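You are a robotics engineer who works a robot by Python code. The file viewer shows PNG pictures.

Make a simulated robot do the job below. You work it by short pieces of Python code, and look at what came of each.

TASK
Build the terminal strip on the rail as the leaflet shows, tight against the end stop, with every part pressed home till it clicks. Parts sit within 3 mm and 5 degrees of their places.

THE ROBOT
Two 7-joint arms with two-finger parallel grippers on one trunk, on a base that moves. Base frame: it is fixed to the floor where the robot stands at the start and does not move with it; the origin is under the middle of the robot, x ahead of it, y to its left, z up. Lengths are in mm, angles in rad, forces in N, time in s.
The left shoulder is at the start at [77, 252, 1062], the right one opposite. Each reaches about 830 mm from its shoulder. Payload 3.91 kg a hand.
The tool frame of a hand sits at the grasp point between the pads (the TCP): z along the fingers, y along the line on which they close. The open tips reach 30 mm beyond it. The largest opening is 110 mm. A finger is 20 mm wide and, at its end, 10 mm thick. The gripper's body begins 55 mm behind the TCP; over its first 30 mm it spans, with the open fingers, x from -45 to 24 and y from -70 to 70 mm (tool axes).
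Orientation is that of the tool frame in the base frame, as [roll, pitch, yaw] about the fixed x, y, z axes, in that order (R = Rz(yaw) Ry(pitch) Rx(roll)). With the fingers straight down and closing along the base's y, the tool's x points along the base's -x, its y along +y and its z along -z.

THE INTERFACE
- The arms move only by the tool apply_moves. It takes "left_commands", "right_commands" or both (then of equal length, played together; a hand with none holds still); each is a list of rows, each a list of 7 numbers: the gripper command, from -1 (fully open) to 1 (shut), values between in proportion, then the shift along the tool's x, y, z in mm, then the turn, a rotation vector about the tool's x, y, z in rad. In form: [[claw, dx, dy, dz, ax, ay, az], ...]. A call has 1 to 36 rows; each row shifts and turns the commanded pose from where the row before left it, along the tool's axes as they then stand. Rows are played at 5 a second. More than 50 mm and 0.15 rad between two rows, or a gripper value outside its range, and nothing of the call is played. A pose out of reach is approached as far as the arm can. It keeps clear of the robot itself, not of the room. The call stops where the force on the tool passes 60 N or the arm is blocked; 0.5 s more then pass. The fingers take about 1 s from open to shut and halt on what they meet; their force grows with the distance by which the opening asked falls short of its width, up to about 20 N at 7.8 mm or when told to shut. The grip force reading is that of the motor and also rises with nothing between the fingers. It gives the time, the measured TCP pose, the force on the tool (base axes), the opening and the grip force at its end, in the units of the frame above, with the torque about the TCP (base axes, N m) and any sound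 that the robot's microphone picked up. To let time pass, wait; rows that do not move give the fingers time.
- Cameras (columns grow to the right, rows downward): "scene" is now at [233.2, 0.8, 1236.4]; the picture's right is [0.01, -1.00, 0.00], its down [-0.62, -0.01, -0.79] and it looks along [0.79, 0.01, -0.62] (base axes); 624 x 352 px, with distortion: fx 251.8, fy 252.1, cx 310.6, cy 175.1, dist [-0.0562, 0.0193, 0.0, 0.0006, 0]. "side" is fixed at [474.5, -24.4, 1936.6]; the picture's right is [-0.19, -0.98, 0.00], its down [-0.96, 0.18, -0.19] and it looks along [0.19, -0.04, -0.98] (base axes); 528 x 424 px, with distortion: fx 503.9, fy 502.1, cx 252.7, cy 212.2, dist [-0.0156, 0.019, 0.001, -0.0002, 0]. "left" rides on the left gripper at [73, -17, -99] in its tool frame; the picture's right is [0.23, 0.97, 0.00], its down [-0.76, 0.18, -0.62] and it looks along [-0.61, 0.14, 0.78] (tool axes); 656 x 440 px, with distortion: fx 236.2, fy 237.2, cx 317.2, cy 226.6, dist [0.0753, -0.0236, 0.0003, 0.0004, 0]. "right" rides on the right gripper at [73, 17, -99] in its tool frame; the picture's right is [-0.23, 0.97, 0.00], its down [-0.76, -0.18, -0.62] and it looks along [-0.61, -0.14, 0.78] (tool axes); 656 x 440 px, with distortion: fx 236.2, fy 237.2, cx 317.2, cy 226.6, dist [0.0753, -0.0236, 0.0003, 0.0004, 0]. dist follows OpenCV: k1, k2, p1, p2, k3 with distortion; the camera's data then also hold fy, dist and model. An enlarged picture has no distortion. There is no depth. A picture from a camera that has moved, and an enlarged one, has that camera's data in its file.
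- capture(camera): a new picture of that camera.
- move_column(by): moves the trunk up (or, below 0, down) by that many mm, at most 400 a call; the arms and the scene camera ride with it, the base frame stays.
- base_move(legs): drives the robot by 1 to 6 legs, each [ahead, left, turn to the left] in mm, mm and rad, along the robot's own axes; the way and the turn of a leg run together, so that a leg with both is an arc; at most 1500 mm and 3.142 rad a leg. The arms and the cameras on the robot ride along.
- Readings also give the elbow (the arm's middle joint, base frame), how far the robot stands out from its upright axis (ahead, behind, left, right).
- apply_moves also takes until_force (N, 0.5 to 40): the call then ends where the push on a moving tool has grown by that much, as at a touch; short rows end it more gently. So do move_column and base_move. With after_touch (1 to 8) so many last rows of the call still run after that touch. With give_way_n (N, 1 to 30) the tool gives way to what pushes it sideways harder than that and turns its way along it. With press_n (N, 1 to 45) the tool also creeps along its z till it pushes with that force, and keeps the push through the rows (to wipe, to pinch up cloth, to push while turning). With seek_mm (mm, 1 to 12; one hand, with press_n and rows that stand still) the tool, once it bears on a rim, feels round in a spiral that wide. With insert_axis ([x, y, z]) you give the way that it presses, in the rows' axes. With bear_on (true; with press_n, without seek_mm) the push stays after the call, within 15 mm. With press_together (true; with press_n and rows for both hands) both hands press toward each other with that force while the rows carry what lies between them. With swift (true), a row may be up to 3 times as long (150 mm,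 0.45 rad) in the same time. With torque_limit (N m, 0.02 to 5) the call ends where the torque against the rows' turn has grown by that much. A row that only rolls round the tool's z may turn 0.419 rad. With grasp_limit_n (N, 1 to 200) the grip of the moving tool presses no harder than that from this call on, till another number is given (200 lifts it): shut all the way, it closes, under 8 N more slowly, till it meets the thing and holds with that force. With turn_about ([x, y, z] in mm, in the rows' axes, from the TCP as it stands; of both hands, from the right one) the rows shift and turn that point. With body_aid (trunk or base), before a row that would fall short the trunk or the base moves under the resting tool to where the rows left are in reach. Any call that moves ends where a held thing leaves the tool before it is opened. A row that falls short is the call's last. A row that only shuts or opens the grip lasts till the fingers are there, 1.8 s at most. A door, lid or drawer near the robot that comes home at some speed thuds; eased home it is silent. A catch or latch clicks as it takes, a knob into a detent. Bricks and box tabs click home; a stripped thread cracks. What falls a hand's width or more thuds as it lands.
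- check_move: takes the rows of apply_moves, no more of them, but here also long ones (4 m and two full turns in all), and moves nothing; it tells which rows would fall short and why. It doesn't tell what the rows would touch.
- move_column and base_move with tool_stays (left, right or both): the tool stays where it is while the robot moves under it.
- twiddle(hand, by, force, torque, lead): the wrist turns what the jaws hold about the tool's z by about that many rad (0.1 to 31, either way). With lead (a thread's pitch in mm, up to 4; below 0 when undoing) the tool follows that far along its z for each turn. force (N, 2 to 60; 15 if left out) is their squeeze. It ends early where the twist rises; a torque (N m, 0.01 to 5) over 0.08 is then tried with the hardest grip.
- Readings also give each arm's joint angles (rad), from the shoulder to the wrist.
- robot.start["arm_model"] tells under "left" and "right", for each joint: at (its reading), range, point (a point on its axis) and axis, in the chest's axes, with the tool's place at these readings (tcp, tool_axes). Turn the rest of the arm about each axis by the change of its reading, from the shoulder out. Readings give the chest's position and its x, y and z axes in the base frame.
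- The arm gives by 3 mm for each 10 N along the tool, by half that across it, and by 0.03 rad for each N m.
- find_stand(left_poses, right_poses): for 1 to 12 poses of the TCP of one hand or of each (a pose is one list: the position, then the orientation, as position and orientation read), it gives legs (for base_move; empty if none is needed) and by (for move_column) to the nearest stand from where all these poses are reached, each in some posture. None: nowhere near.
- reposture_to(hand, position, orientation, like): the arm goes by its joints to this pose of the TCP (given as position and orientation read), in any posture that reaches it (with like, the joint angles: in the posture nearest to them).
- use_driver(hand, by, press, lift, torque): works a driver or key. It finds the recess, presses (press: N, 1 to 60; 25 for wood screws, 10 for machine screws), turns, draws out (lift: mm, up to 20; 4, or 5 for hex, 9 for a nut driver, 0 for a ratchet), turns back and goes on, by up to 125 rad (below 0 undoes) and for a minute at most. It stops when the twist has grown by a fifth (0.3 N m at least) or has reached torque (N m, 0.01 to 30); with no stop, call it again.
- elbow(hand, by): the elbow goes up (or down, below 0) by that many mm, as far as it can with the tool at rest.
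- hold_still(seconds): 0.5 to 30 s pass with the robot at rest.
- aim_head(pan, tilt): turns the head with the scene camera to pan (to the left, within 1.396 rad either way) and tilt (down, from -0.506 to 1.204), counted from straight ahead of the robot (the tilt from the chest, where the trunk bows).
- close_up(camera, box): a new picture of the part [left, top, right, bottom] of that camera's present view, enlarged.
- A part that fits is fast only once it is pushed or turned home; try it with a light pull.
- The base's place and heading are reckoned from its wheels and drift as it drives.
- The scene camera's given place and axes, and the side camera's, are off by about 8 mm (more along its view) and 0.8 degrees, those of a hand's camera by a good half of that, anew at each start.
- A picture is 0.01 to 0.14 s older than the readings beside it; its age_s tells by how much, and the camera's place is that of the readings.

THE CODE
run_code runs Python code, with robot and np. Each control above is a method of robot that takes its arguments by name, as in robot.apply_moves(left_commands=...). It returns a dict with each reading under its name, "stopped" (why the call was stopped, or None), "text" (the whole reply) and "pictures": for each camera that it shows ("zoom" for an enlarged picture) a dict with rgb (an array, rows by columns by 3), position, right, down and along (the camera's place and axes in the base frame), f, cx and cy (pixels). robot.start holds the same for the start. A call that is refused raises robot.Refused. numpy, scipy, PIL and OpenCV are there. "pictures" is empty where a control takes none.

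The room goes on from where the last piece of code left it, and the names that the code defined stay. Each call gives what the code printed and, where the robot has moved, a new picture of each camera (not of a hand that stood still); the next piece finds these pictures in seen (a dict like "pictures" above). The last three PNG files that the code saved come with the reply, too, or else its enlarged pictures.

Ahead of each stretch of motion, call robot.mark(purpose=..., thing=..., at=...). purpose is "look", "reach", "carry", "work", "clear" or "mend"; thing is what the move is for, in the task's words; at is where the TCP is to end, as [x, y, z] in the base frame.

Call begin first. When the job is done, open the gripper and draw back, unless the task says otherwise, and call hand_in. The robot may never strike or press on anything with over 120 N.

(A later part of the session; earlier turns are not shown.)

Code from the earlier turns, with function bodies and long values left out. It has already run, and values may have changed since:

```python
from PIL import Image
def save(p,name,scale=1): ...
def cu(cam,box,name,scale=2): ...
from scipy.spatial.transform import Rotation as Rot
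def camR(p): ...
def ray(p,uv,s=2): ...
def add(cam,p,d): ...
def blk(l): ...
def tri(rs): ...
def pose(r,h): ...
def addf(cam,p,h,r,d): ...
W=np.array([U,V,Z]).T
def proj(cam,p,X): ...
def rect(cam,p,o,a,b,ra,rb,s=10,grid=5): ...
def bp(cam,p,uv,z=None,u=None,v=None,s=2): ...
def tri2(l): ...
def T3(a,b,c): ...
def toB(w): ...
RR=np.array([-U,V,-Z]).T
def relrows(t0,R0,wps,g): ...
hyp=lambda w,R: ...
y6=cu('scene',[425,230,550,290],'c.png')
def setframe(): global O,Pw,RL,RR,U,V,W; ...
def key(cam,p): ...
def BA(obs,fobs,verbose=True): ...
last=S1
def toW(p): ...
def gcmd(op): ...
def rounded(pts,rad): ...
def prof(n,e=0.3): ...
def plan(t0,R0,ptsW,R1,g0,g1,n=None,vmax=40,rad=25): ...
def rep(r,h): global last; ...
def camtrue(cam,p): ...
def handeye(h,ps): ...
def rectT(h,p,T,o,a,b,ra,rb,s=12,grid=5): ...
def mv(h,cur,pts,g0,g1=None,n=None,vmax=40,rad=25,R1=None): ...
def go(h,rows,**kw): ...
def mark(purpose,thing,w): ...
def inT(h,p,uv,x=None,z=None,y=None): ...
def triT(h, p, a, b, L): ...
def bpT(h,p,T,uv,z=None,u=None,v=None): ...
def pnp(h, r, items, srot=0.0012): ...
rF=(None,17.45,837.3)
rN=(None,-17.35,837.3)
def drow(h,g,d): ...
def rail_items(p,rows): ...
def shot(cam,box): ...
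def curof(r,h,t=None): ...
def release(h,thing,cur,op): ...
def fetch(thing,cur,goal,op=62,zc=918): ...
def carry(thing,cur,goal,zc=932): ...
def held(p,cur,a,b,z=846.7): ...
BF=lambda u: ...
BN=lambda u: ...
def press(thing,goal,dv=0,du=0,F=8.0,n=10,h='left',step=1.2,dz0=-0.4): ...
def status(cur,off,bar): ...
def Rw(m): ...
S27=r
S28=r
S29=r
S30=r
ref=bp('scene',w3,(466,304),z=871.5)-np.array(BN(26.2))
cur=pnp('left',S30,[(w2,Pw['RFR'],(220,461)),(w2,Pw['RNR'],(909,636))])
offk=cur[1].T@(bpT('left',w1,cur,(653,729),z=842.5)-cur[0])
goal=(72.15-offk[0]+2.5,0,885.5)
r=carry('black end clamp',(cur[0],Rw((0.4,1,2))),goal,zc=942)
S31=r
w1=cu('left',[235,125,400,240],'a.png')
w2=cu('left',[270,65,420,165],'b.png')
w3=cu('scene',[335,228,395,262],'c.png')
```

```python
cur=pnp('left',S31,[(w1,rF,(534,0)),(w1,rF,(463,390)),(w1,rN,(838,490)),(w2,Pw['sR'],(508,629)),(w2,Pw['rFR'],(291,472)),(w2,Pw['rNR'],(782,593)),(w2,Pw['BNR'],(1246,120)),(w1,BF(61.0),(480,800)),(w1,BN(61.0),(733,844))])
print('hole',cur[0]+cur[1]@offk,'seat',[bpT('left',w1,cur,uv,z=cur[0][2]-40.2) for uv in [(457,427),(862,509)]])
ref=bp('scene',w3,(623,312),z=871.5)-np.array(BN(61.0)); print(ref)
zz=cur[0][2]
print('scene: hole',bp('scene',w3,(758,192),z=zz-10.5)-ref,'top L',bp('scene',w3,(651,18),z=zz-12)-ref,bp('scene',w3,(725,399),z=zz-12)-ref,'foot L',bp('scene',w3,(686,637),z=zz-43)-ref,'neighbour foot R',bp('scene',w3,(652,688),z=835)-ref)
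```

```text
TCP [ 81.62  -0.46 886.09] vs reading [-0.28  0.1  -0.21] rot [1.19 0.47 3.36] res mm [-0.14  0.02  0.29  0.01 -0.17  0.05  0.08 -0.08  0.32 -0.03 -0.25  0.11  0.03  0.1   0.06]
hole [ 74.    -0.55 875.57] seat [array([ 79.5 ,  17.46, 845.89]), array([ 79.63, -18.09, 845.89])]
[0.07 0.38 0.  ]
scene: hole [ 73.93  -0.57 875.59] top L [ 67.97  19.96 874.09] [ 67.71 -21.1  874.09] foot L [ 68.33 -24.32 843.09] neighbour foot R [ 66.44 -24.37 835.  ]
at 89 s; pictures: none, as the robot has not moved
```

```python
r=press('black end clamp',(80.0,0.1,877.7),dv=0.5,du=-1.6,F=8,n=11,dz0=-2.8); S32=r
w3=cu('scene',[335,228,395,262],'c.png')
```

```text
left t 90.8 pos [ 79.89   0.81 880.6 ] rot(mrad,uvz) [-7.59 -0.01  2.67] F [ 0.39 -1.24  0.  ] M [-0.1   0.01  0.04] open 40.4 grip 20.0 stopped stopped in row 8 (left hand): the force on the tool changed by as much as was asked; the commanded pose now lies on the row's line, as far along as the tool got
  >> left joints allow a turn about the tool's z of: [2.618, -3.316]
  >> stopped in row 8 (left hand): the force on the tool changed by as much as was asked; the commanded pose now lies on the row's line, as far along as the tool got
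at 91 s; pictures: scene, left, side, c.png
```

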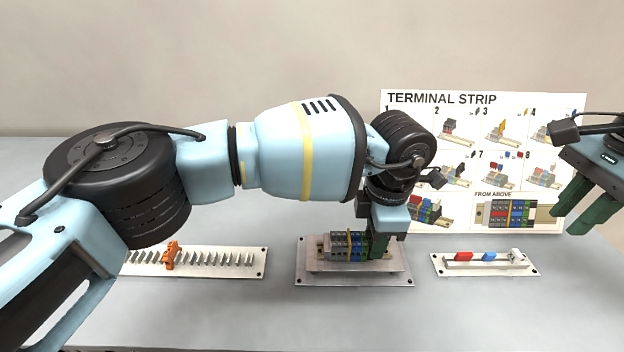

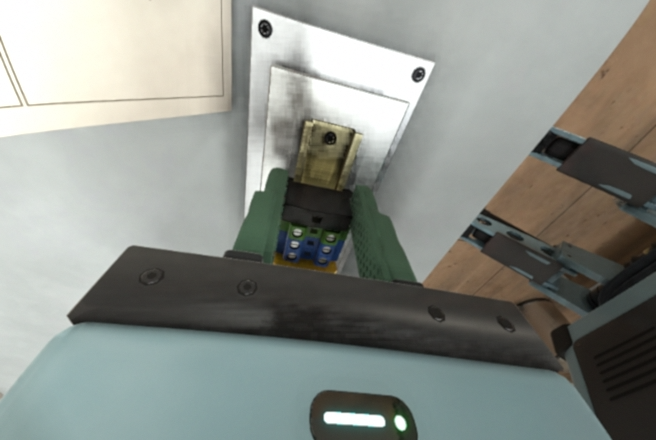

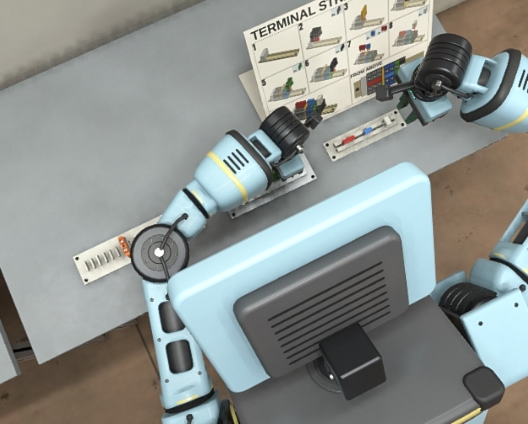

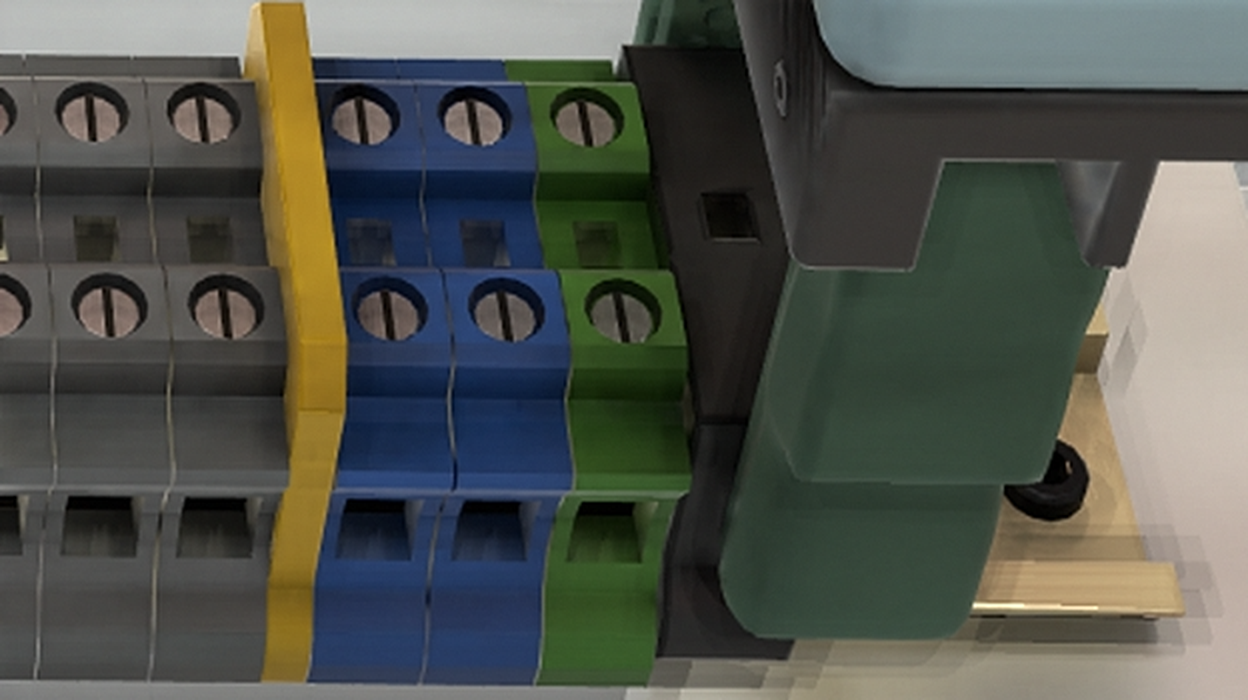

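```python
w1=cu('left',[235,125,400,240],'a.png')
im=np.array(Image.open('a.png')); save((255*(im/255.)**0.6).astype(np.uint8),'a.png')
```

```text
at 91 s; pictures: a.png
```

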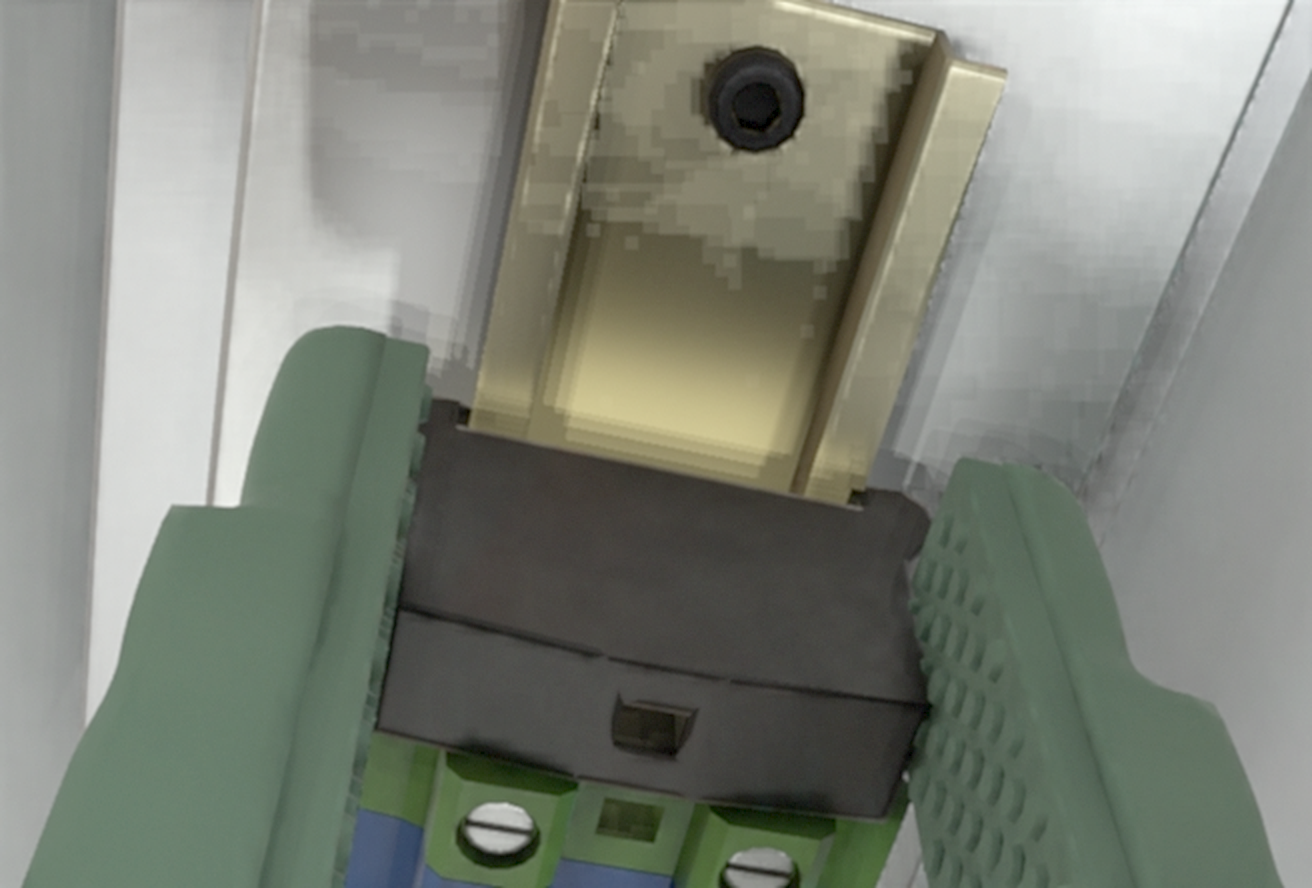

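```python
cur=pnp('left',S32,[(w1,rF,(549,0)),(w1,rF,(472,410)),(w1,rN,(866,485)),(w1,Pw['sR'],(756,106)),(w1,Pw['rNR'],(1007,69)),(w1,BF(61.0),(498,835))])
sv=[bpT('left',w1,cur,uv,z=cur[0][2]-40.2) for uv in [(457,427),(862,509)]]; print(sv,np.mean(sv,0))
dv=-float(np.clip(np.mean(sv,0)[1]-0.1,0.6,1.2)); print(dv)
r=press('black end clamp',(80.0,0,877.7),dv=dv,du=0,F=8,n=8,dz0=0.3); S33=r
w3=cu('scene',[335,228,395,262],'c.png')
```

```text
TCP [ 79.78   0.93 880.12] vs reading [-0.12  0.12 -0.48] rot [-7.73 -0.21  1.95] res mm [-0.1  -0.01  0.1  -0.01 -0.38  0.03  0.36 -0.04  0.03]
[array([ 77.79,  18.49, 839.92]), array([ 77.7 , -17.1 , 839.92])] [ 77.75   0.69 839.92]
-0.6
left t 92.4 pos [ 79.51   0.91 881.1 ] rot(mrad,uvz) [-3.6   1.99  3.68] F [ 0.26 -1.73  2.  ] M [-0.11 -0.    0.03] open 40.4 grip 20.1 stopped stopped in row 6 (left hand): the force on the tool changed by as much as was asked; the commanded pose now lies on the row's line, as far along as the tool got
  >> left joints allow a turn about the tool's z of: [2.618, -3.316]
  >> stopped in row 6 (left hand): the force on the tool changed by as much as was asked; the commanded pose now lies on the row's line, as far along as the tool got
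at 92 s; pictures: scene, side, c.png
```

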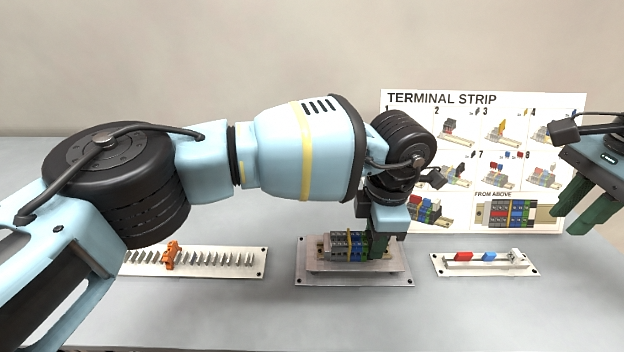

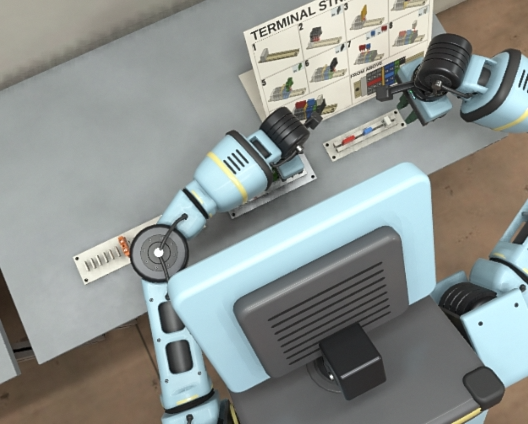

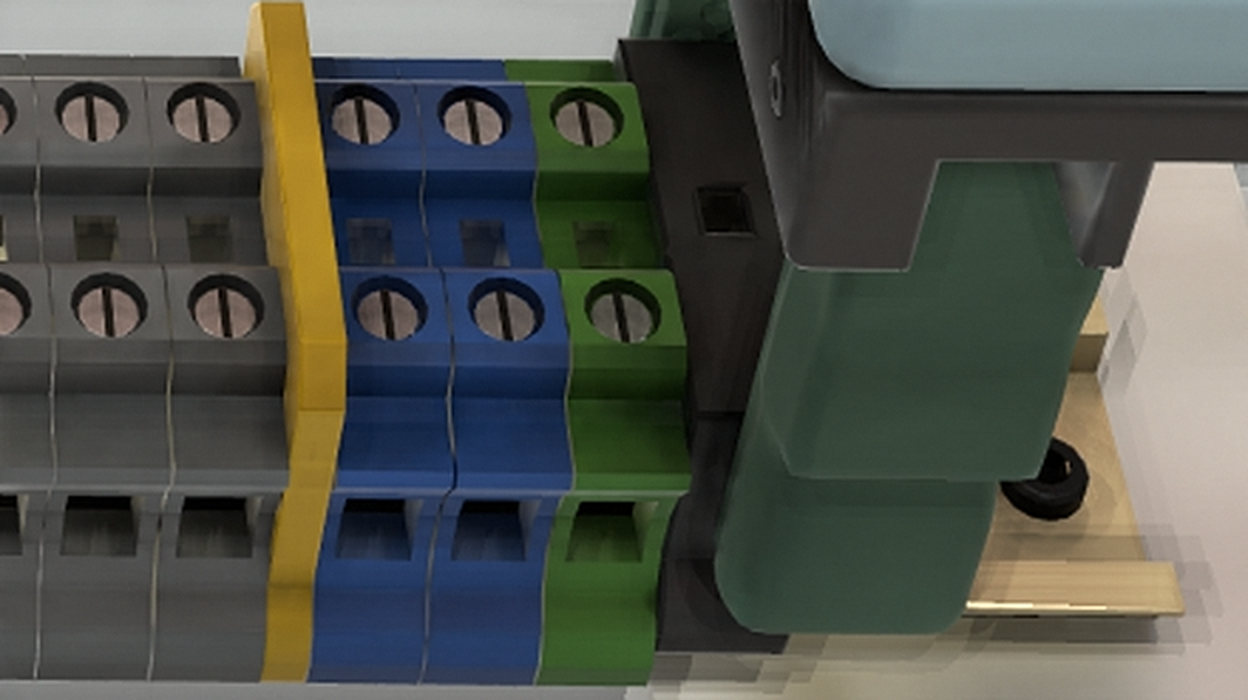

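```python
w1=cu('left',[235,125,400,240],'a.png')
im=np.array(Image.open('a.png')); save((255*(im/255.)**0.6).astype(np.uint8),'a.png')
w4=cu('left',[280,165,365,215],'b.png')
im=np.array(Image.open('b.png')); save((255*(im/255.)**0.5).astype(np.uint8),'b.png')
print(S31['left_joint angles'],S32['left_joint angles'],S33['left_joint angles'])
```

```text
[2.21, -0.12, -1.662, 1.206, -1.459, 1.508, -0.248] [2.199, -0.119, -1.665, 1.196, -1.459, 1.504, -0.26] [2.199, -0.117, -1.665, 1.203, -1.463, 1.503, -0.255]
at 92 s; pictures: a.png, b.png
```

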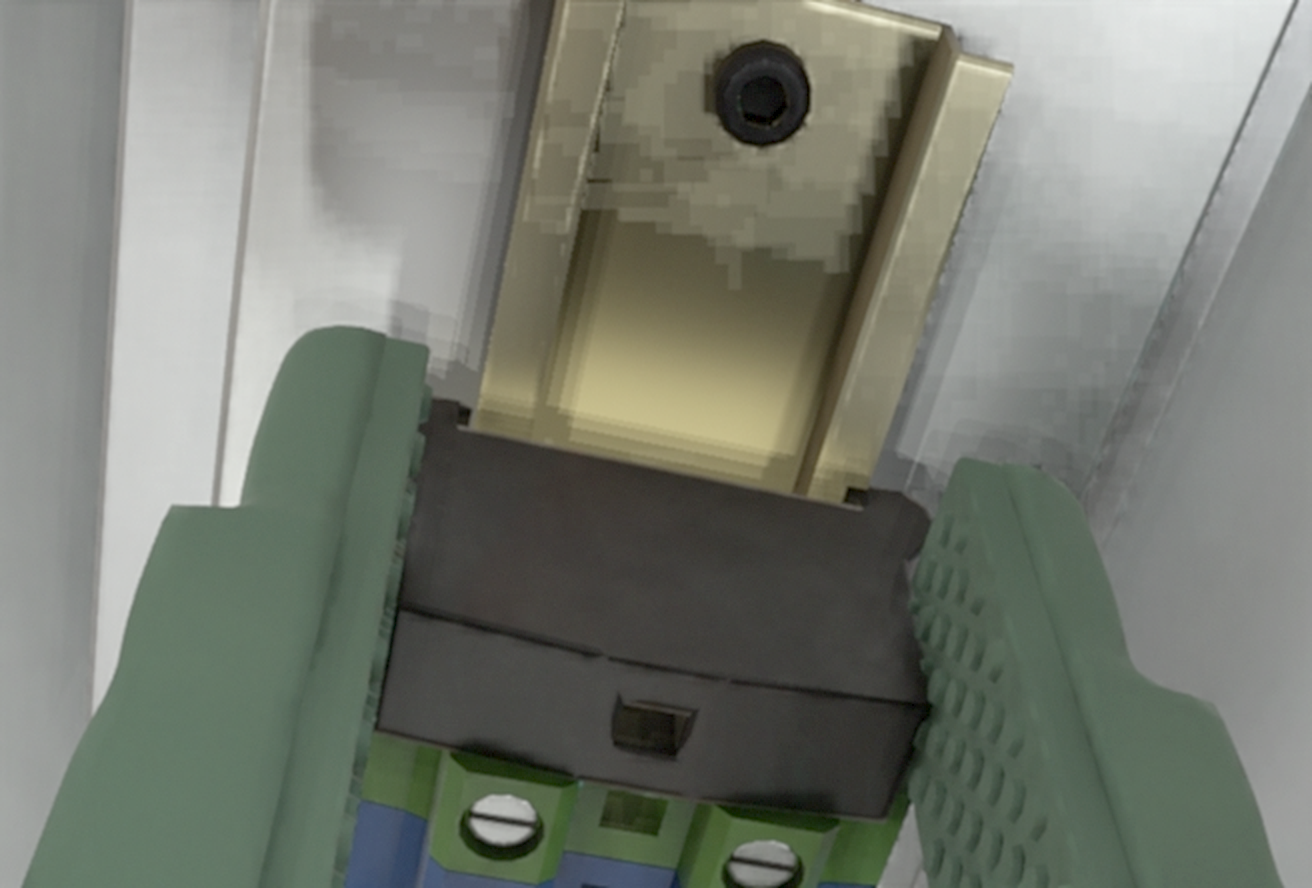

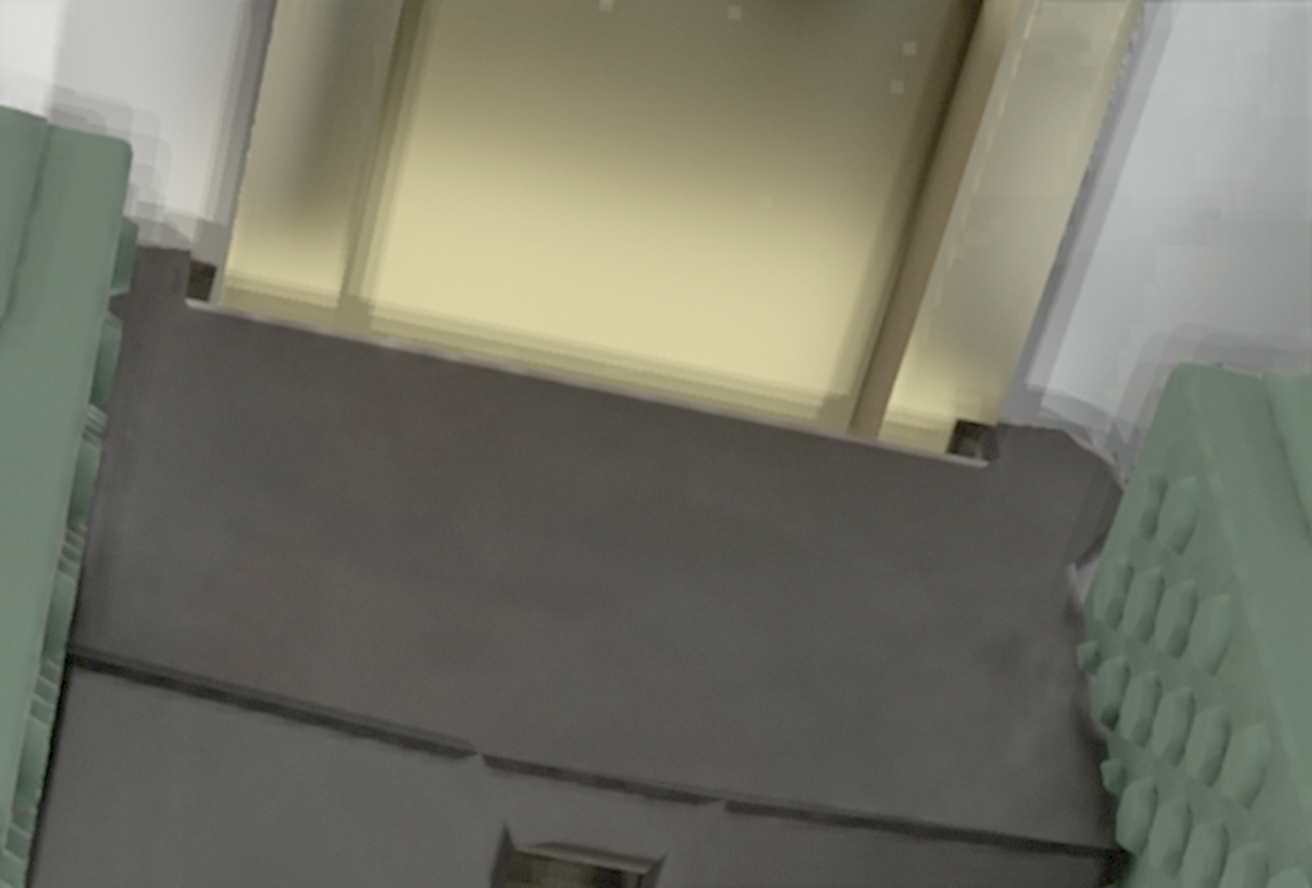

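```python
mark('mend','black end clamp',(79.8,-0.1,881.8))
r=go('left',[drow('left',1,(0.1,-0.5,1.0)),drow('left',1,(0,-0.9,0))]); S34=r
w1=cu('left',[235,125,400,240],'a.png')
im=np.array(Image.open('a.png')); save((255*(im/255.)**0.6).astype(np.uint8),'a.png')
```

```text
left t 93.0 pos [ 81.3    0.64 881.2 ] rot(mrad,uvz) [0.59 2.   1.67] F [ 0.32  0.43 -0.7 ] M [ 0.05 -0.01  0.  ] open 40.4 grip 20.1 stopped None
  >> left joints allow a turn about the tool's z of: [2.618, -3.316]
at 93 s; pictures: scene, side, a.png
```

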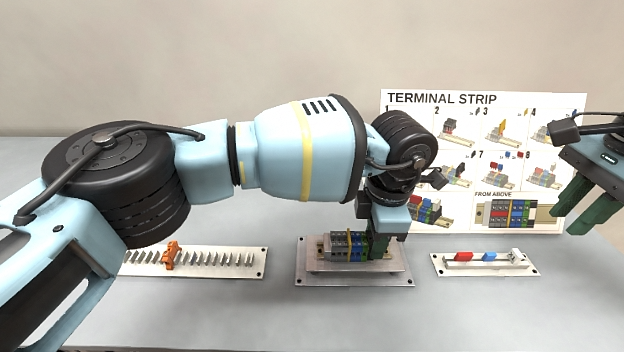

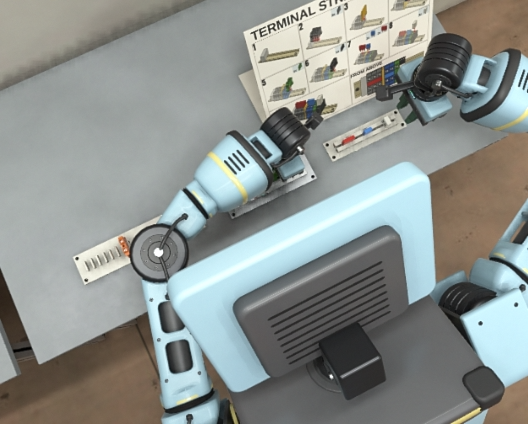

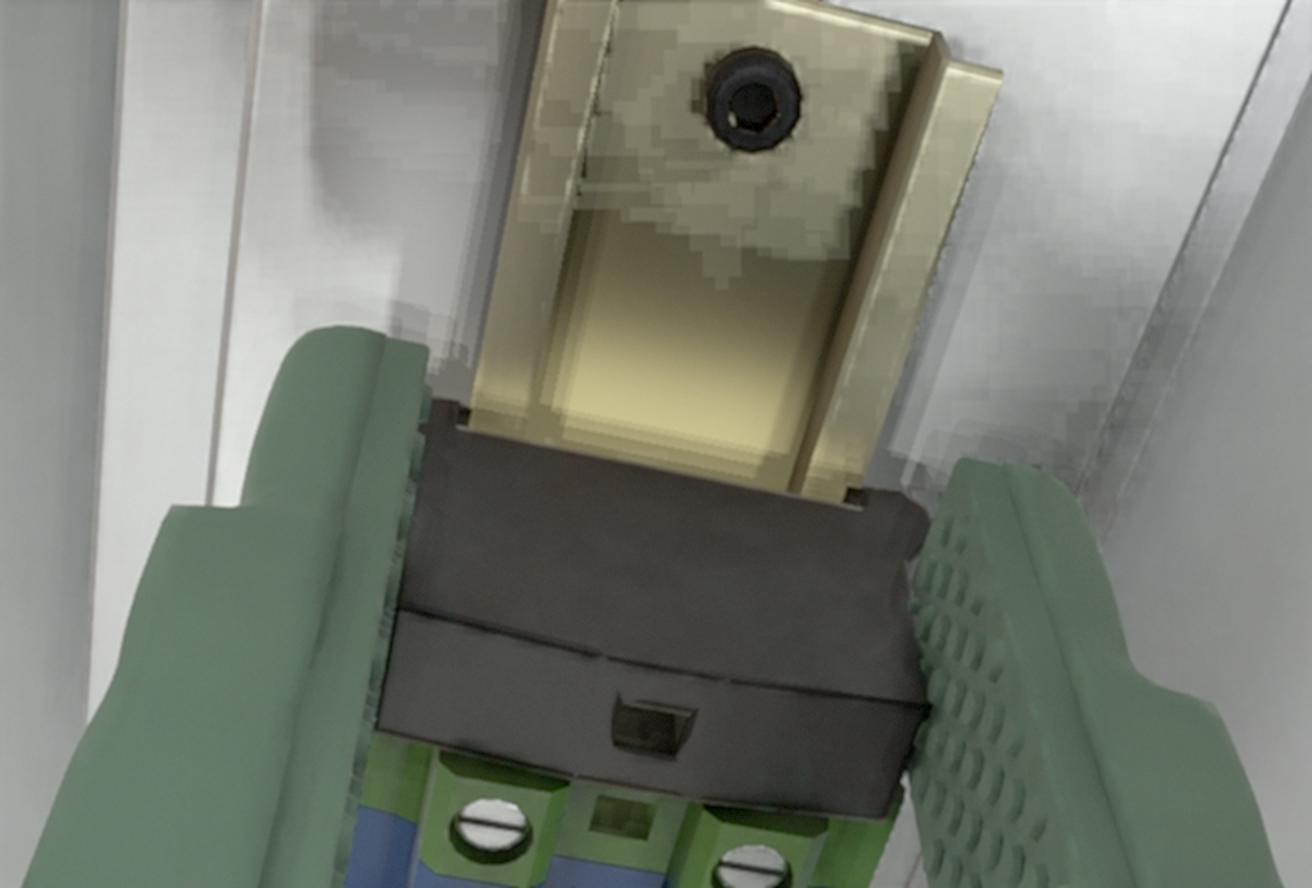

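```python
cur=pnp('left',S34,[(w1,rF,(547,0)),(w1,rF,(471,410)),(w1,rN,(863,482)),(w1,Pw['sR'],(753,106)),(w1,Pw['rNR'],(1004,70)),(w1,BF(61.0),(490,831))])
sv=[bpT('left',w1,cur,uv,z=cur[0][2]-40.2) for uv in [(457,427),(862,509)]]; print(sv,np.mean(sv,0))
dv=-float(np.clip(np.mean(sv,0)[1]+0.1,0.5,1.0)); print(dv)
r=press('black end clamp',(80.0,0,877.7),dv=dv,du=0,F=8,n=9,dz0=0.0); S35=r
w3=cu('scene',[335,228,395,262],'c.png')
```

```text
TCP [ 80.12   0.4  880.73] vs reading [-1.18 -0.24 -0.47] rot [0.78 1.94 1.37] res mm [-0.05  0.08  0.04  0.   -0.36 -0.06  0.36  0.12  0.03]
[array([ 77.98,  18.31, 840.53]), array([ 78.03, -17.25, 840.53])] [ 78.     0.53 840.53]
-0.6302314177387348
left t 95.3 pos [ 80.28  -0.44 877.4 ] rot(mrad,uvz) [0.59 2.   0.67] F [ 0.26 -0.59  0.2 ] M [-0.06 -0.   -0.03] open 40.4 grip 19.8 stopped stopped in row 9 (left hand): the force on the tool changed by as much as was asked; the commanded pose now lies on the row's line, as far along as the tool got
  >> left joints allow a turn about the tool's z of: [2.618, -3.316]
  >> heard: snap
  >> stopped in row 9 (left hand): the force on the tool changed by as much as was asked; the commanded pose now lies on the row's line, as far along as the tool got
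at 95 s; pictures: scene, left, side, c.png
```

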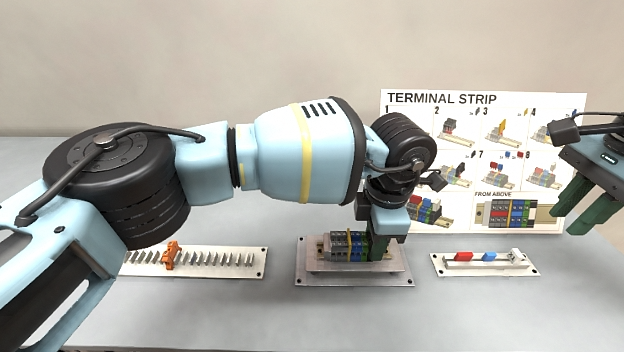

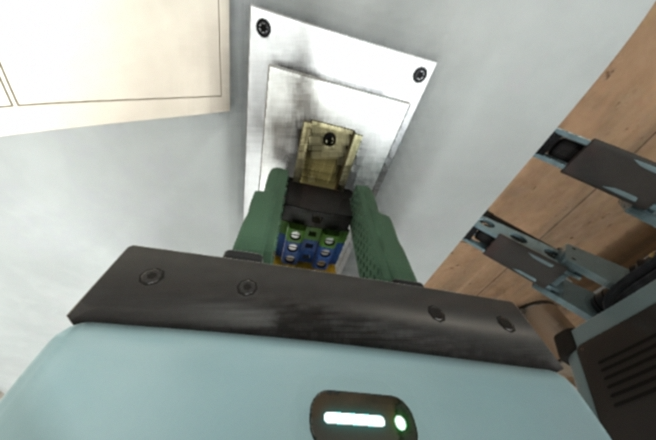

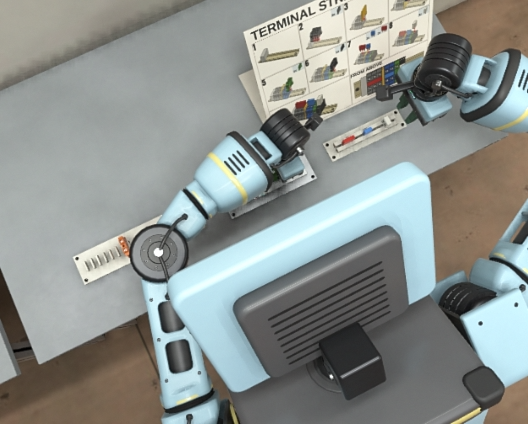

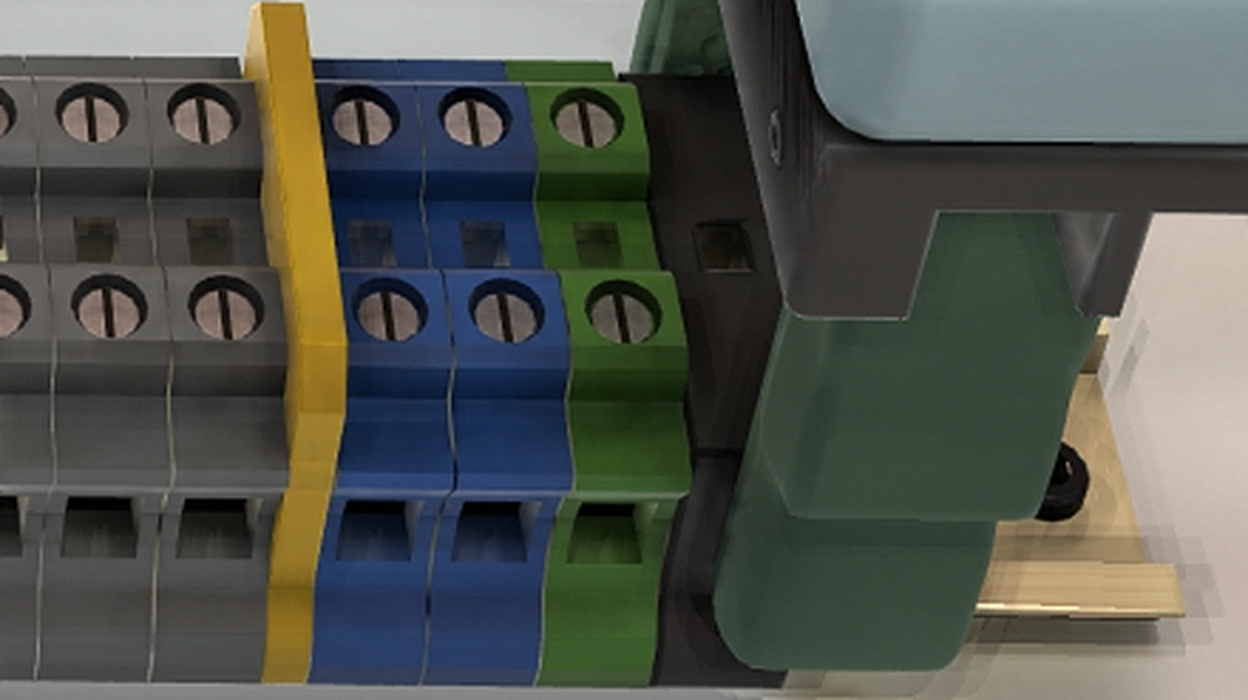

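```python
print('jumper body bottom',bp('scene',y6,(456,347),v=-13.6),bp('scene',y6,(683,350),v=-13.7),'tag bottom',bp('scene',y6,(890,378),v=-19.5),'bar',bp('scene',y6,(248,384),z=820))
cur=(np.array([80.0,-0.2,877.5]),Rw((0.5,1.5,1)))
release('left','black end clamp',cur,62)
RRw=W.T@RR
tr=np.mean([toW(q['right_position']) for q in (S27,S28,S29,S30,S31,S32,S33,S34,S35,last)],0); Rr=curof(last,'right')[1]
print(tr,Rot.from_matrix(Rr@RRw.T).as_rotvec()*1000)
curR=(tr,Rot.from_rotvec(0.5*Rot.from_matrix(Rr@RRw.T).as_rotvec()).as_matrix()@RRw)
goalR=(255.4,-9.8,859.0); goalL=(-290,-50,985)
rl=mv('left',cur,[(80,-0.2,945),goalL],gcmd(62),rad=40,vmax=44)
rr=mv('right',curR,[(255.4,-9.8,915),goalR],gcmd(24),n=len(rl),rad=35)
print(len(rl),robot.check_move(left_commands=rl,right_commands=rr)['text'])
mark('reach','red jumper',goalR)
r=robot.apply_moves(left_commands=rl,right_commands=rr); rep(r,'left'); rep(r,'right'); S36=r
v1=cu('right',[255,125,405,240],'a.png')
v2=cu('right',[255,40,405,145],'b.png')
w3=cu('scene',[322,226,392,266],'c.png')
```

```text
jumper body bottom [269.68 -13.6  818.56] [314.17 -13.7  818.54] tag bottom [350.89 -19.5  818.82] bar [224.28 -23.05 820.  ]
left t 95.9 pos [ 80.98  -0.52 878.2 ] rot(mrad,uvz) [0.59 2.   0.67] F [0.25 0.55 0.  ] M [ 0.07 -0.02 -0.03] open 61.7 grip 0.0 stopped None
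  >> left joints allow a turn about the tool's z of: [2.618, -3.316]
[347.26 -38.46 989.39] [-0.59 -4.    3.08]
13 every row is in reach
left t 98.9 pos [-291.18  -50.91  984.6 ] rot(mrad,uvz) [-1.59 -4.    0.67] F [-0.06 -0.61 -0.2 ] M [-0.01  0.02 -0.03] open 61.7 grip 0.1 stopped None
  >> left joints allow a turn about the tool's z of: [2.443, -3.491]
  >> right joints allow a turn about the tool's z of: [3.491, -2.269]
right t 98.9 pos [254.15  -9.85 859.3 ] rot(mrad,uvz) [-0.59 -4.    3.08] F [0.04 0.92 0.5 ] M [ 0.04 -0.04  0.  ] open 23.5 grip 0.1 stopped None
  >> left joints allow a turn about the tool's z of: [2.443, -3.491]
  >> right joints allow a turn about the tool's z of: [3.491, -2.269]
at 99 s; pictures: scene, right, left, side, a.png, b.png, c.png
```

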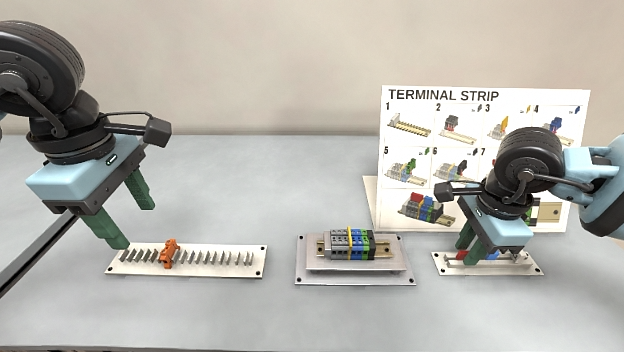

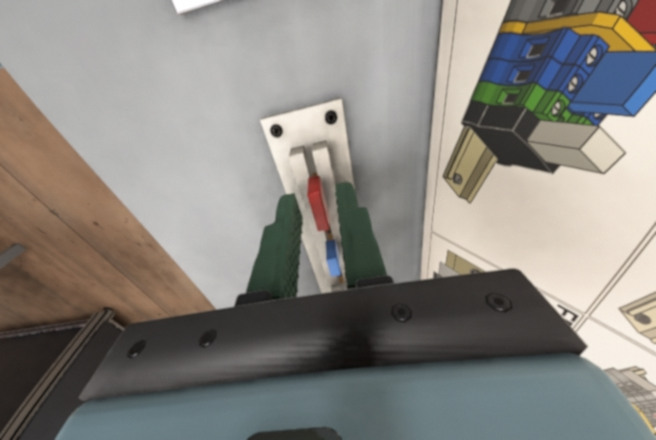

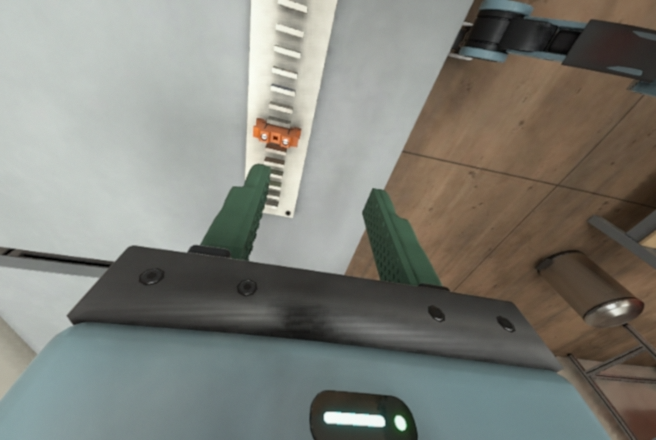

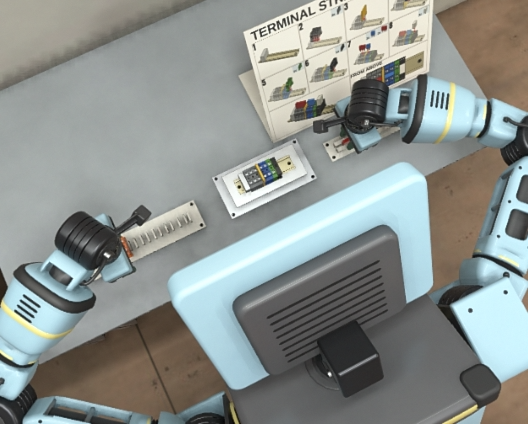

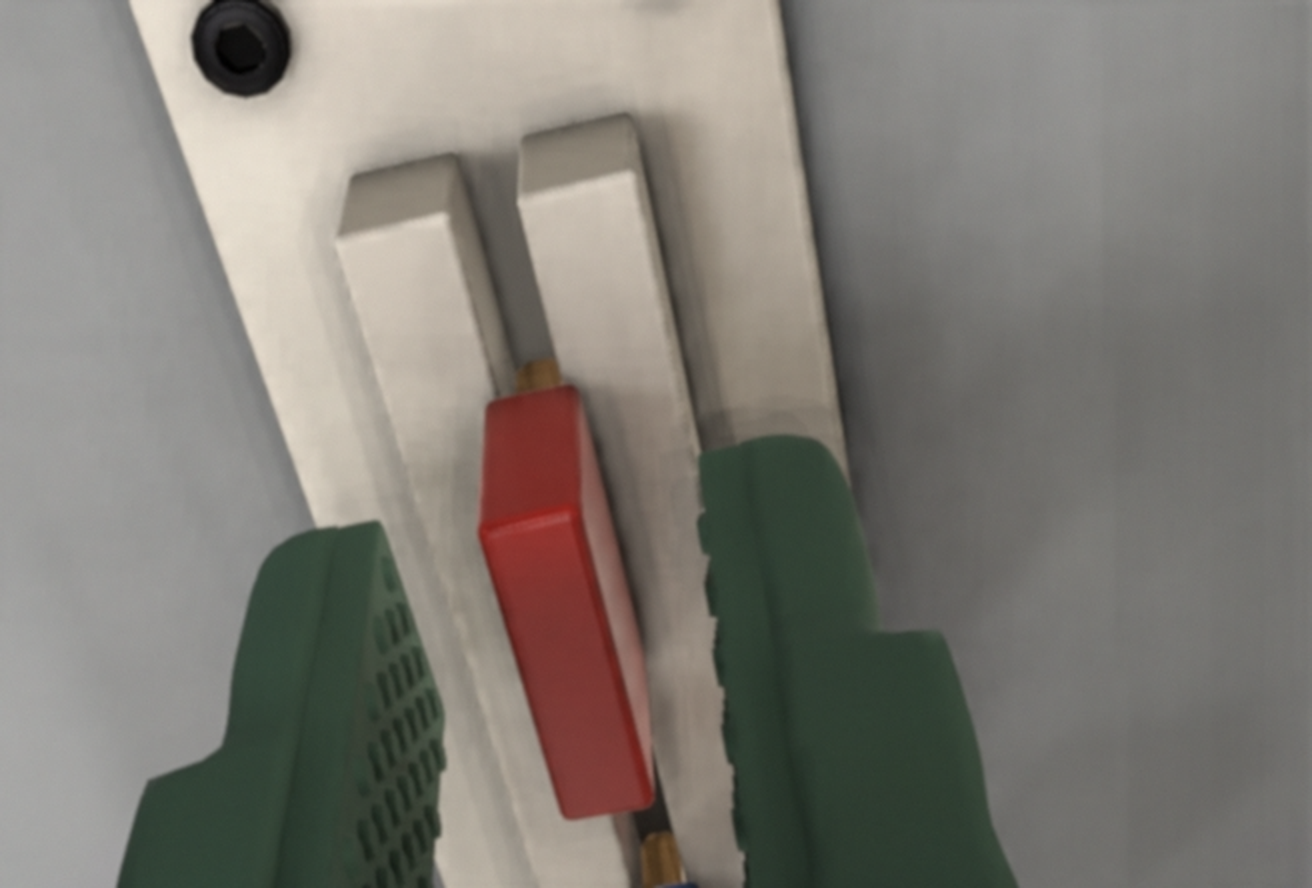

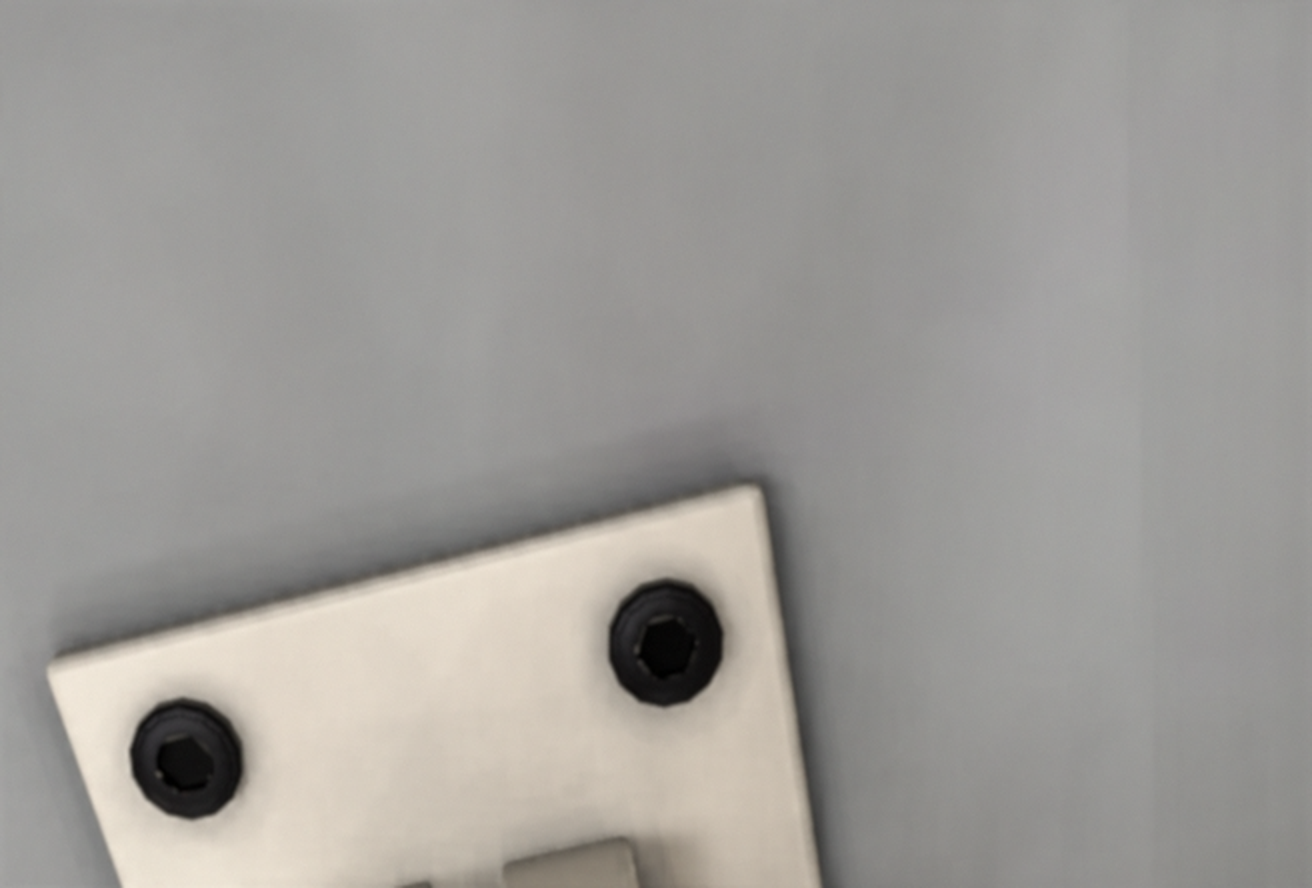

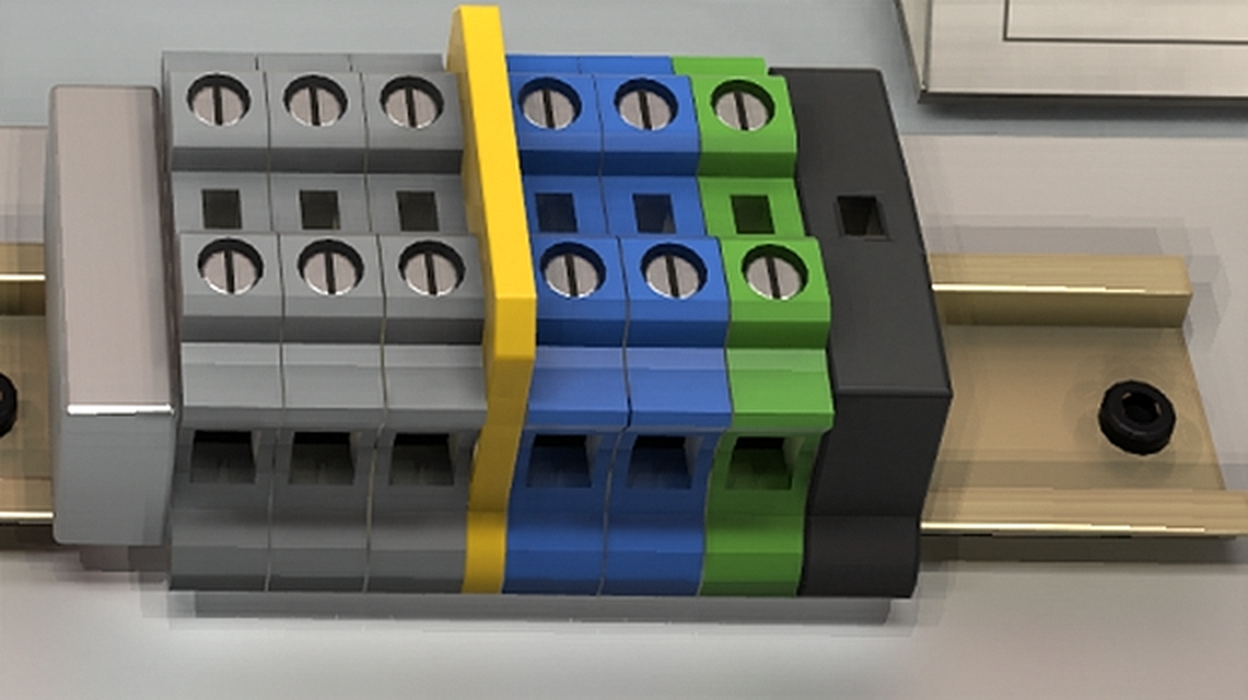

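```python
ref=bp('scene',w3,(432,267),z=871.5)-np.array(BN(26.2))
print('holes',[bp('scene',w3,uv,z=867)-ref for uv in [(201,189),(239,189),(203,229),(243,229),(835,196),(876,196),(843,236),(886,236)]])
cur=pnp('right',S36,[(v2,Pw['JNL'],(185,763)),(v2,Pw['JFL'],(667,648)),(v1,Pw['jrNL'],(480,532)),(v1,Pw['jrFL'],(579,506)),(v1,Pw['jrNR'],(564,821)),(v1,Pw['jrFR'],(656,806))])
print('top',[bpT('right',v1,cur,uv,z=838.6) for uv in [(480,532),(579,506),(564,821),(656,806)]])
print('bottom',[bpT('right',v1,cur,uv,u=241.0) for uv in [(486,404),(577,384)]])
print('pin',[bpT('right',v1,cur,uv,u=243.6) for uv in [(517,372),(557,360)]],'blue pin',[bpT('right',v1,cur,uv,u=298.6) for uv in [(641,842),(678,834)]])
print('jumper in tool',cur[1].T@(np.array([255.4,-9.82,838.6])-cur[0]))
```

```text
holes [array([  3.71,   2.33, 867.  ]), array([  7.68,   2.38, 867.  ]), array([  3.63,  -2.73, 867.  ]), array([  7.78,  -2.68, 867.  ]), array([ 69.89,   2.3 , 867.  ]), array([ 74.17,   2.35, 867.  ]), array([ 69.86,  -2.74, 867.  ]), array([ 74.32,  -2.69, 867.  ])]
TCP [253.05  -9.79 859.7 ] vs reading [-1.11  0.06  0.4 ] rot [-0.19 -3.88  2.78] res mm [ 0.16 -0.12 -0.07 -0.08  0.1  -0.27 -0.22  0.34  0.17 -0.01 -0.15  0.12]
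top [array([241.42, -13.55, 838.6 ]), array([240.93,  -6.04, 838.6 ]), array([269.51, -13.63, 838.6 ]), array([269.66,  -5.96, 838.6 ])]
bottom [array([241.  , -13.53, 819.2 ]), array([241.  ,  -5.97, 819.06])]
pin [array([243.6 , -11.72, 809.05]), array([243.6 ,  -8.19, 808.37])] blue pin [array([298.6 , -11.81, 808.35]), array([298.6 ,  -7.87, 808.11])]
jumper in tool [-2.27 -0.03 21.11]
at 99 s; pictures: none, as the robot has not moved
```

```python
mark('reach','red jumper',(255.3,-9.8,857.0))
r=go('right',[drow('right',gcmd(16),(2.0,0,-2.7)),drow('right',1,(0,0,0))]); S37=r
v1=cu('right',[255,105,405,240],'a.png')
```

```text
right t 99.6 pos [255.57  -9.61 857.8 ] rot(mrad,uvz) [-0.59 -4.    3.08] F [-0.64 -0.45  2.7 ] M [-0.01 -0.02  0.01] open 7.1 grip 20.3 stopped None
  >> right joints allow a turn about the tool's z of: [3.491, -2.269]
at 100 s; pictures: scene, right, side, a.png
```

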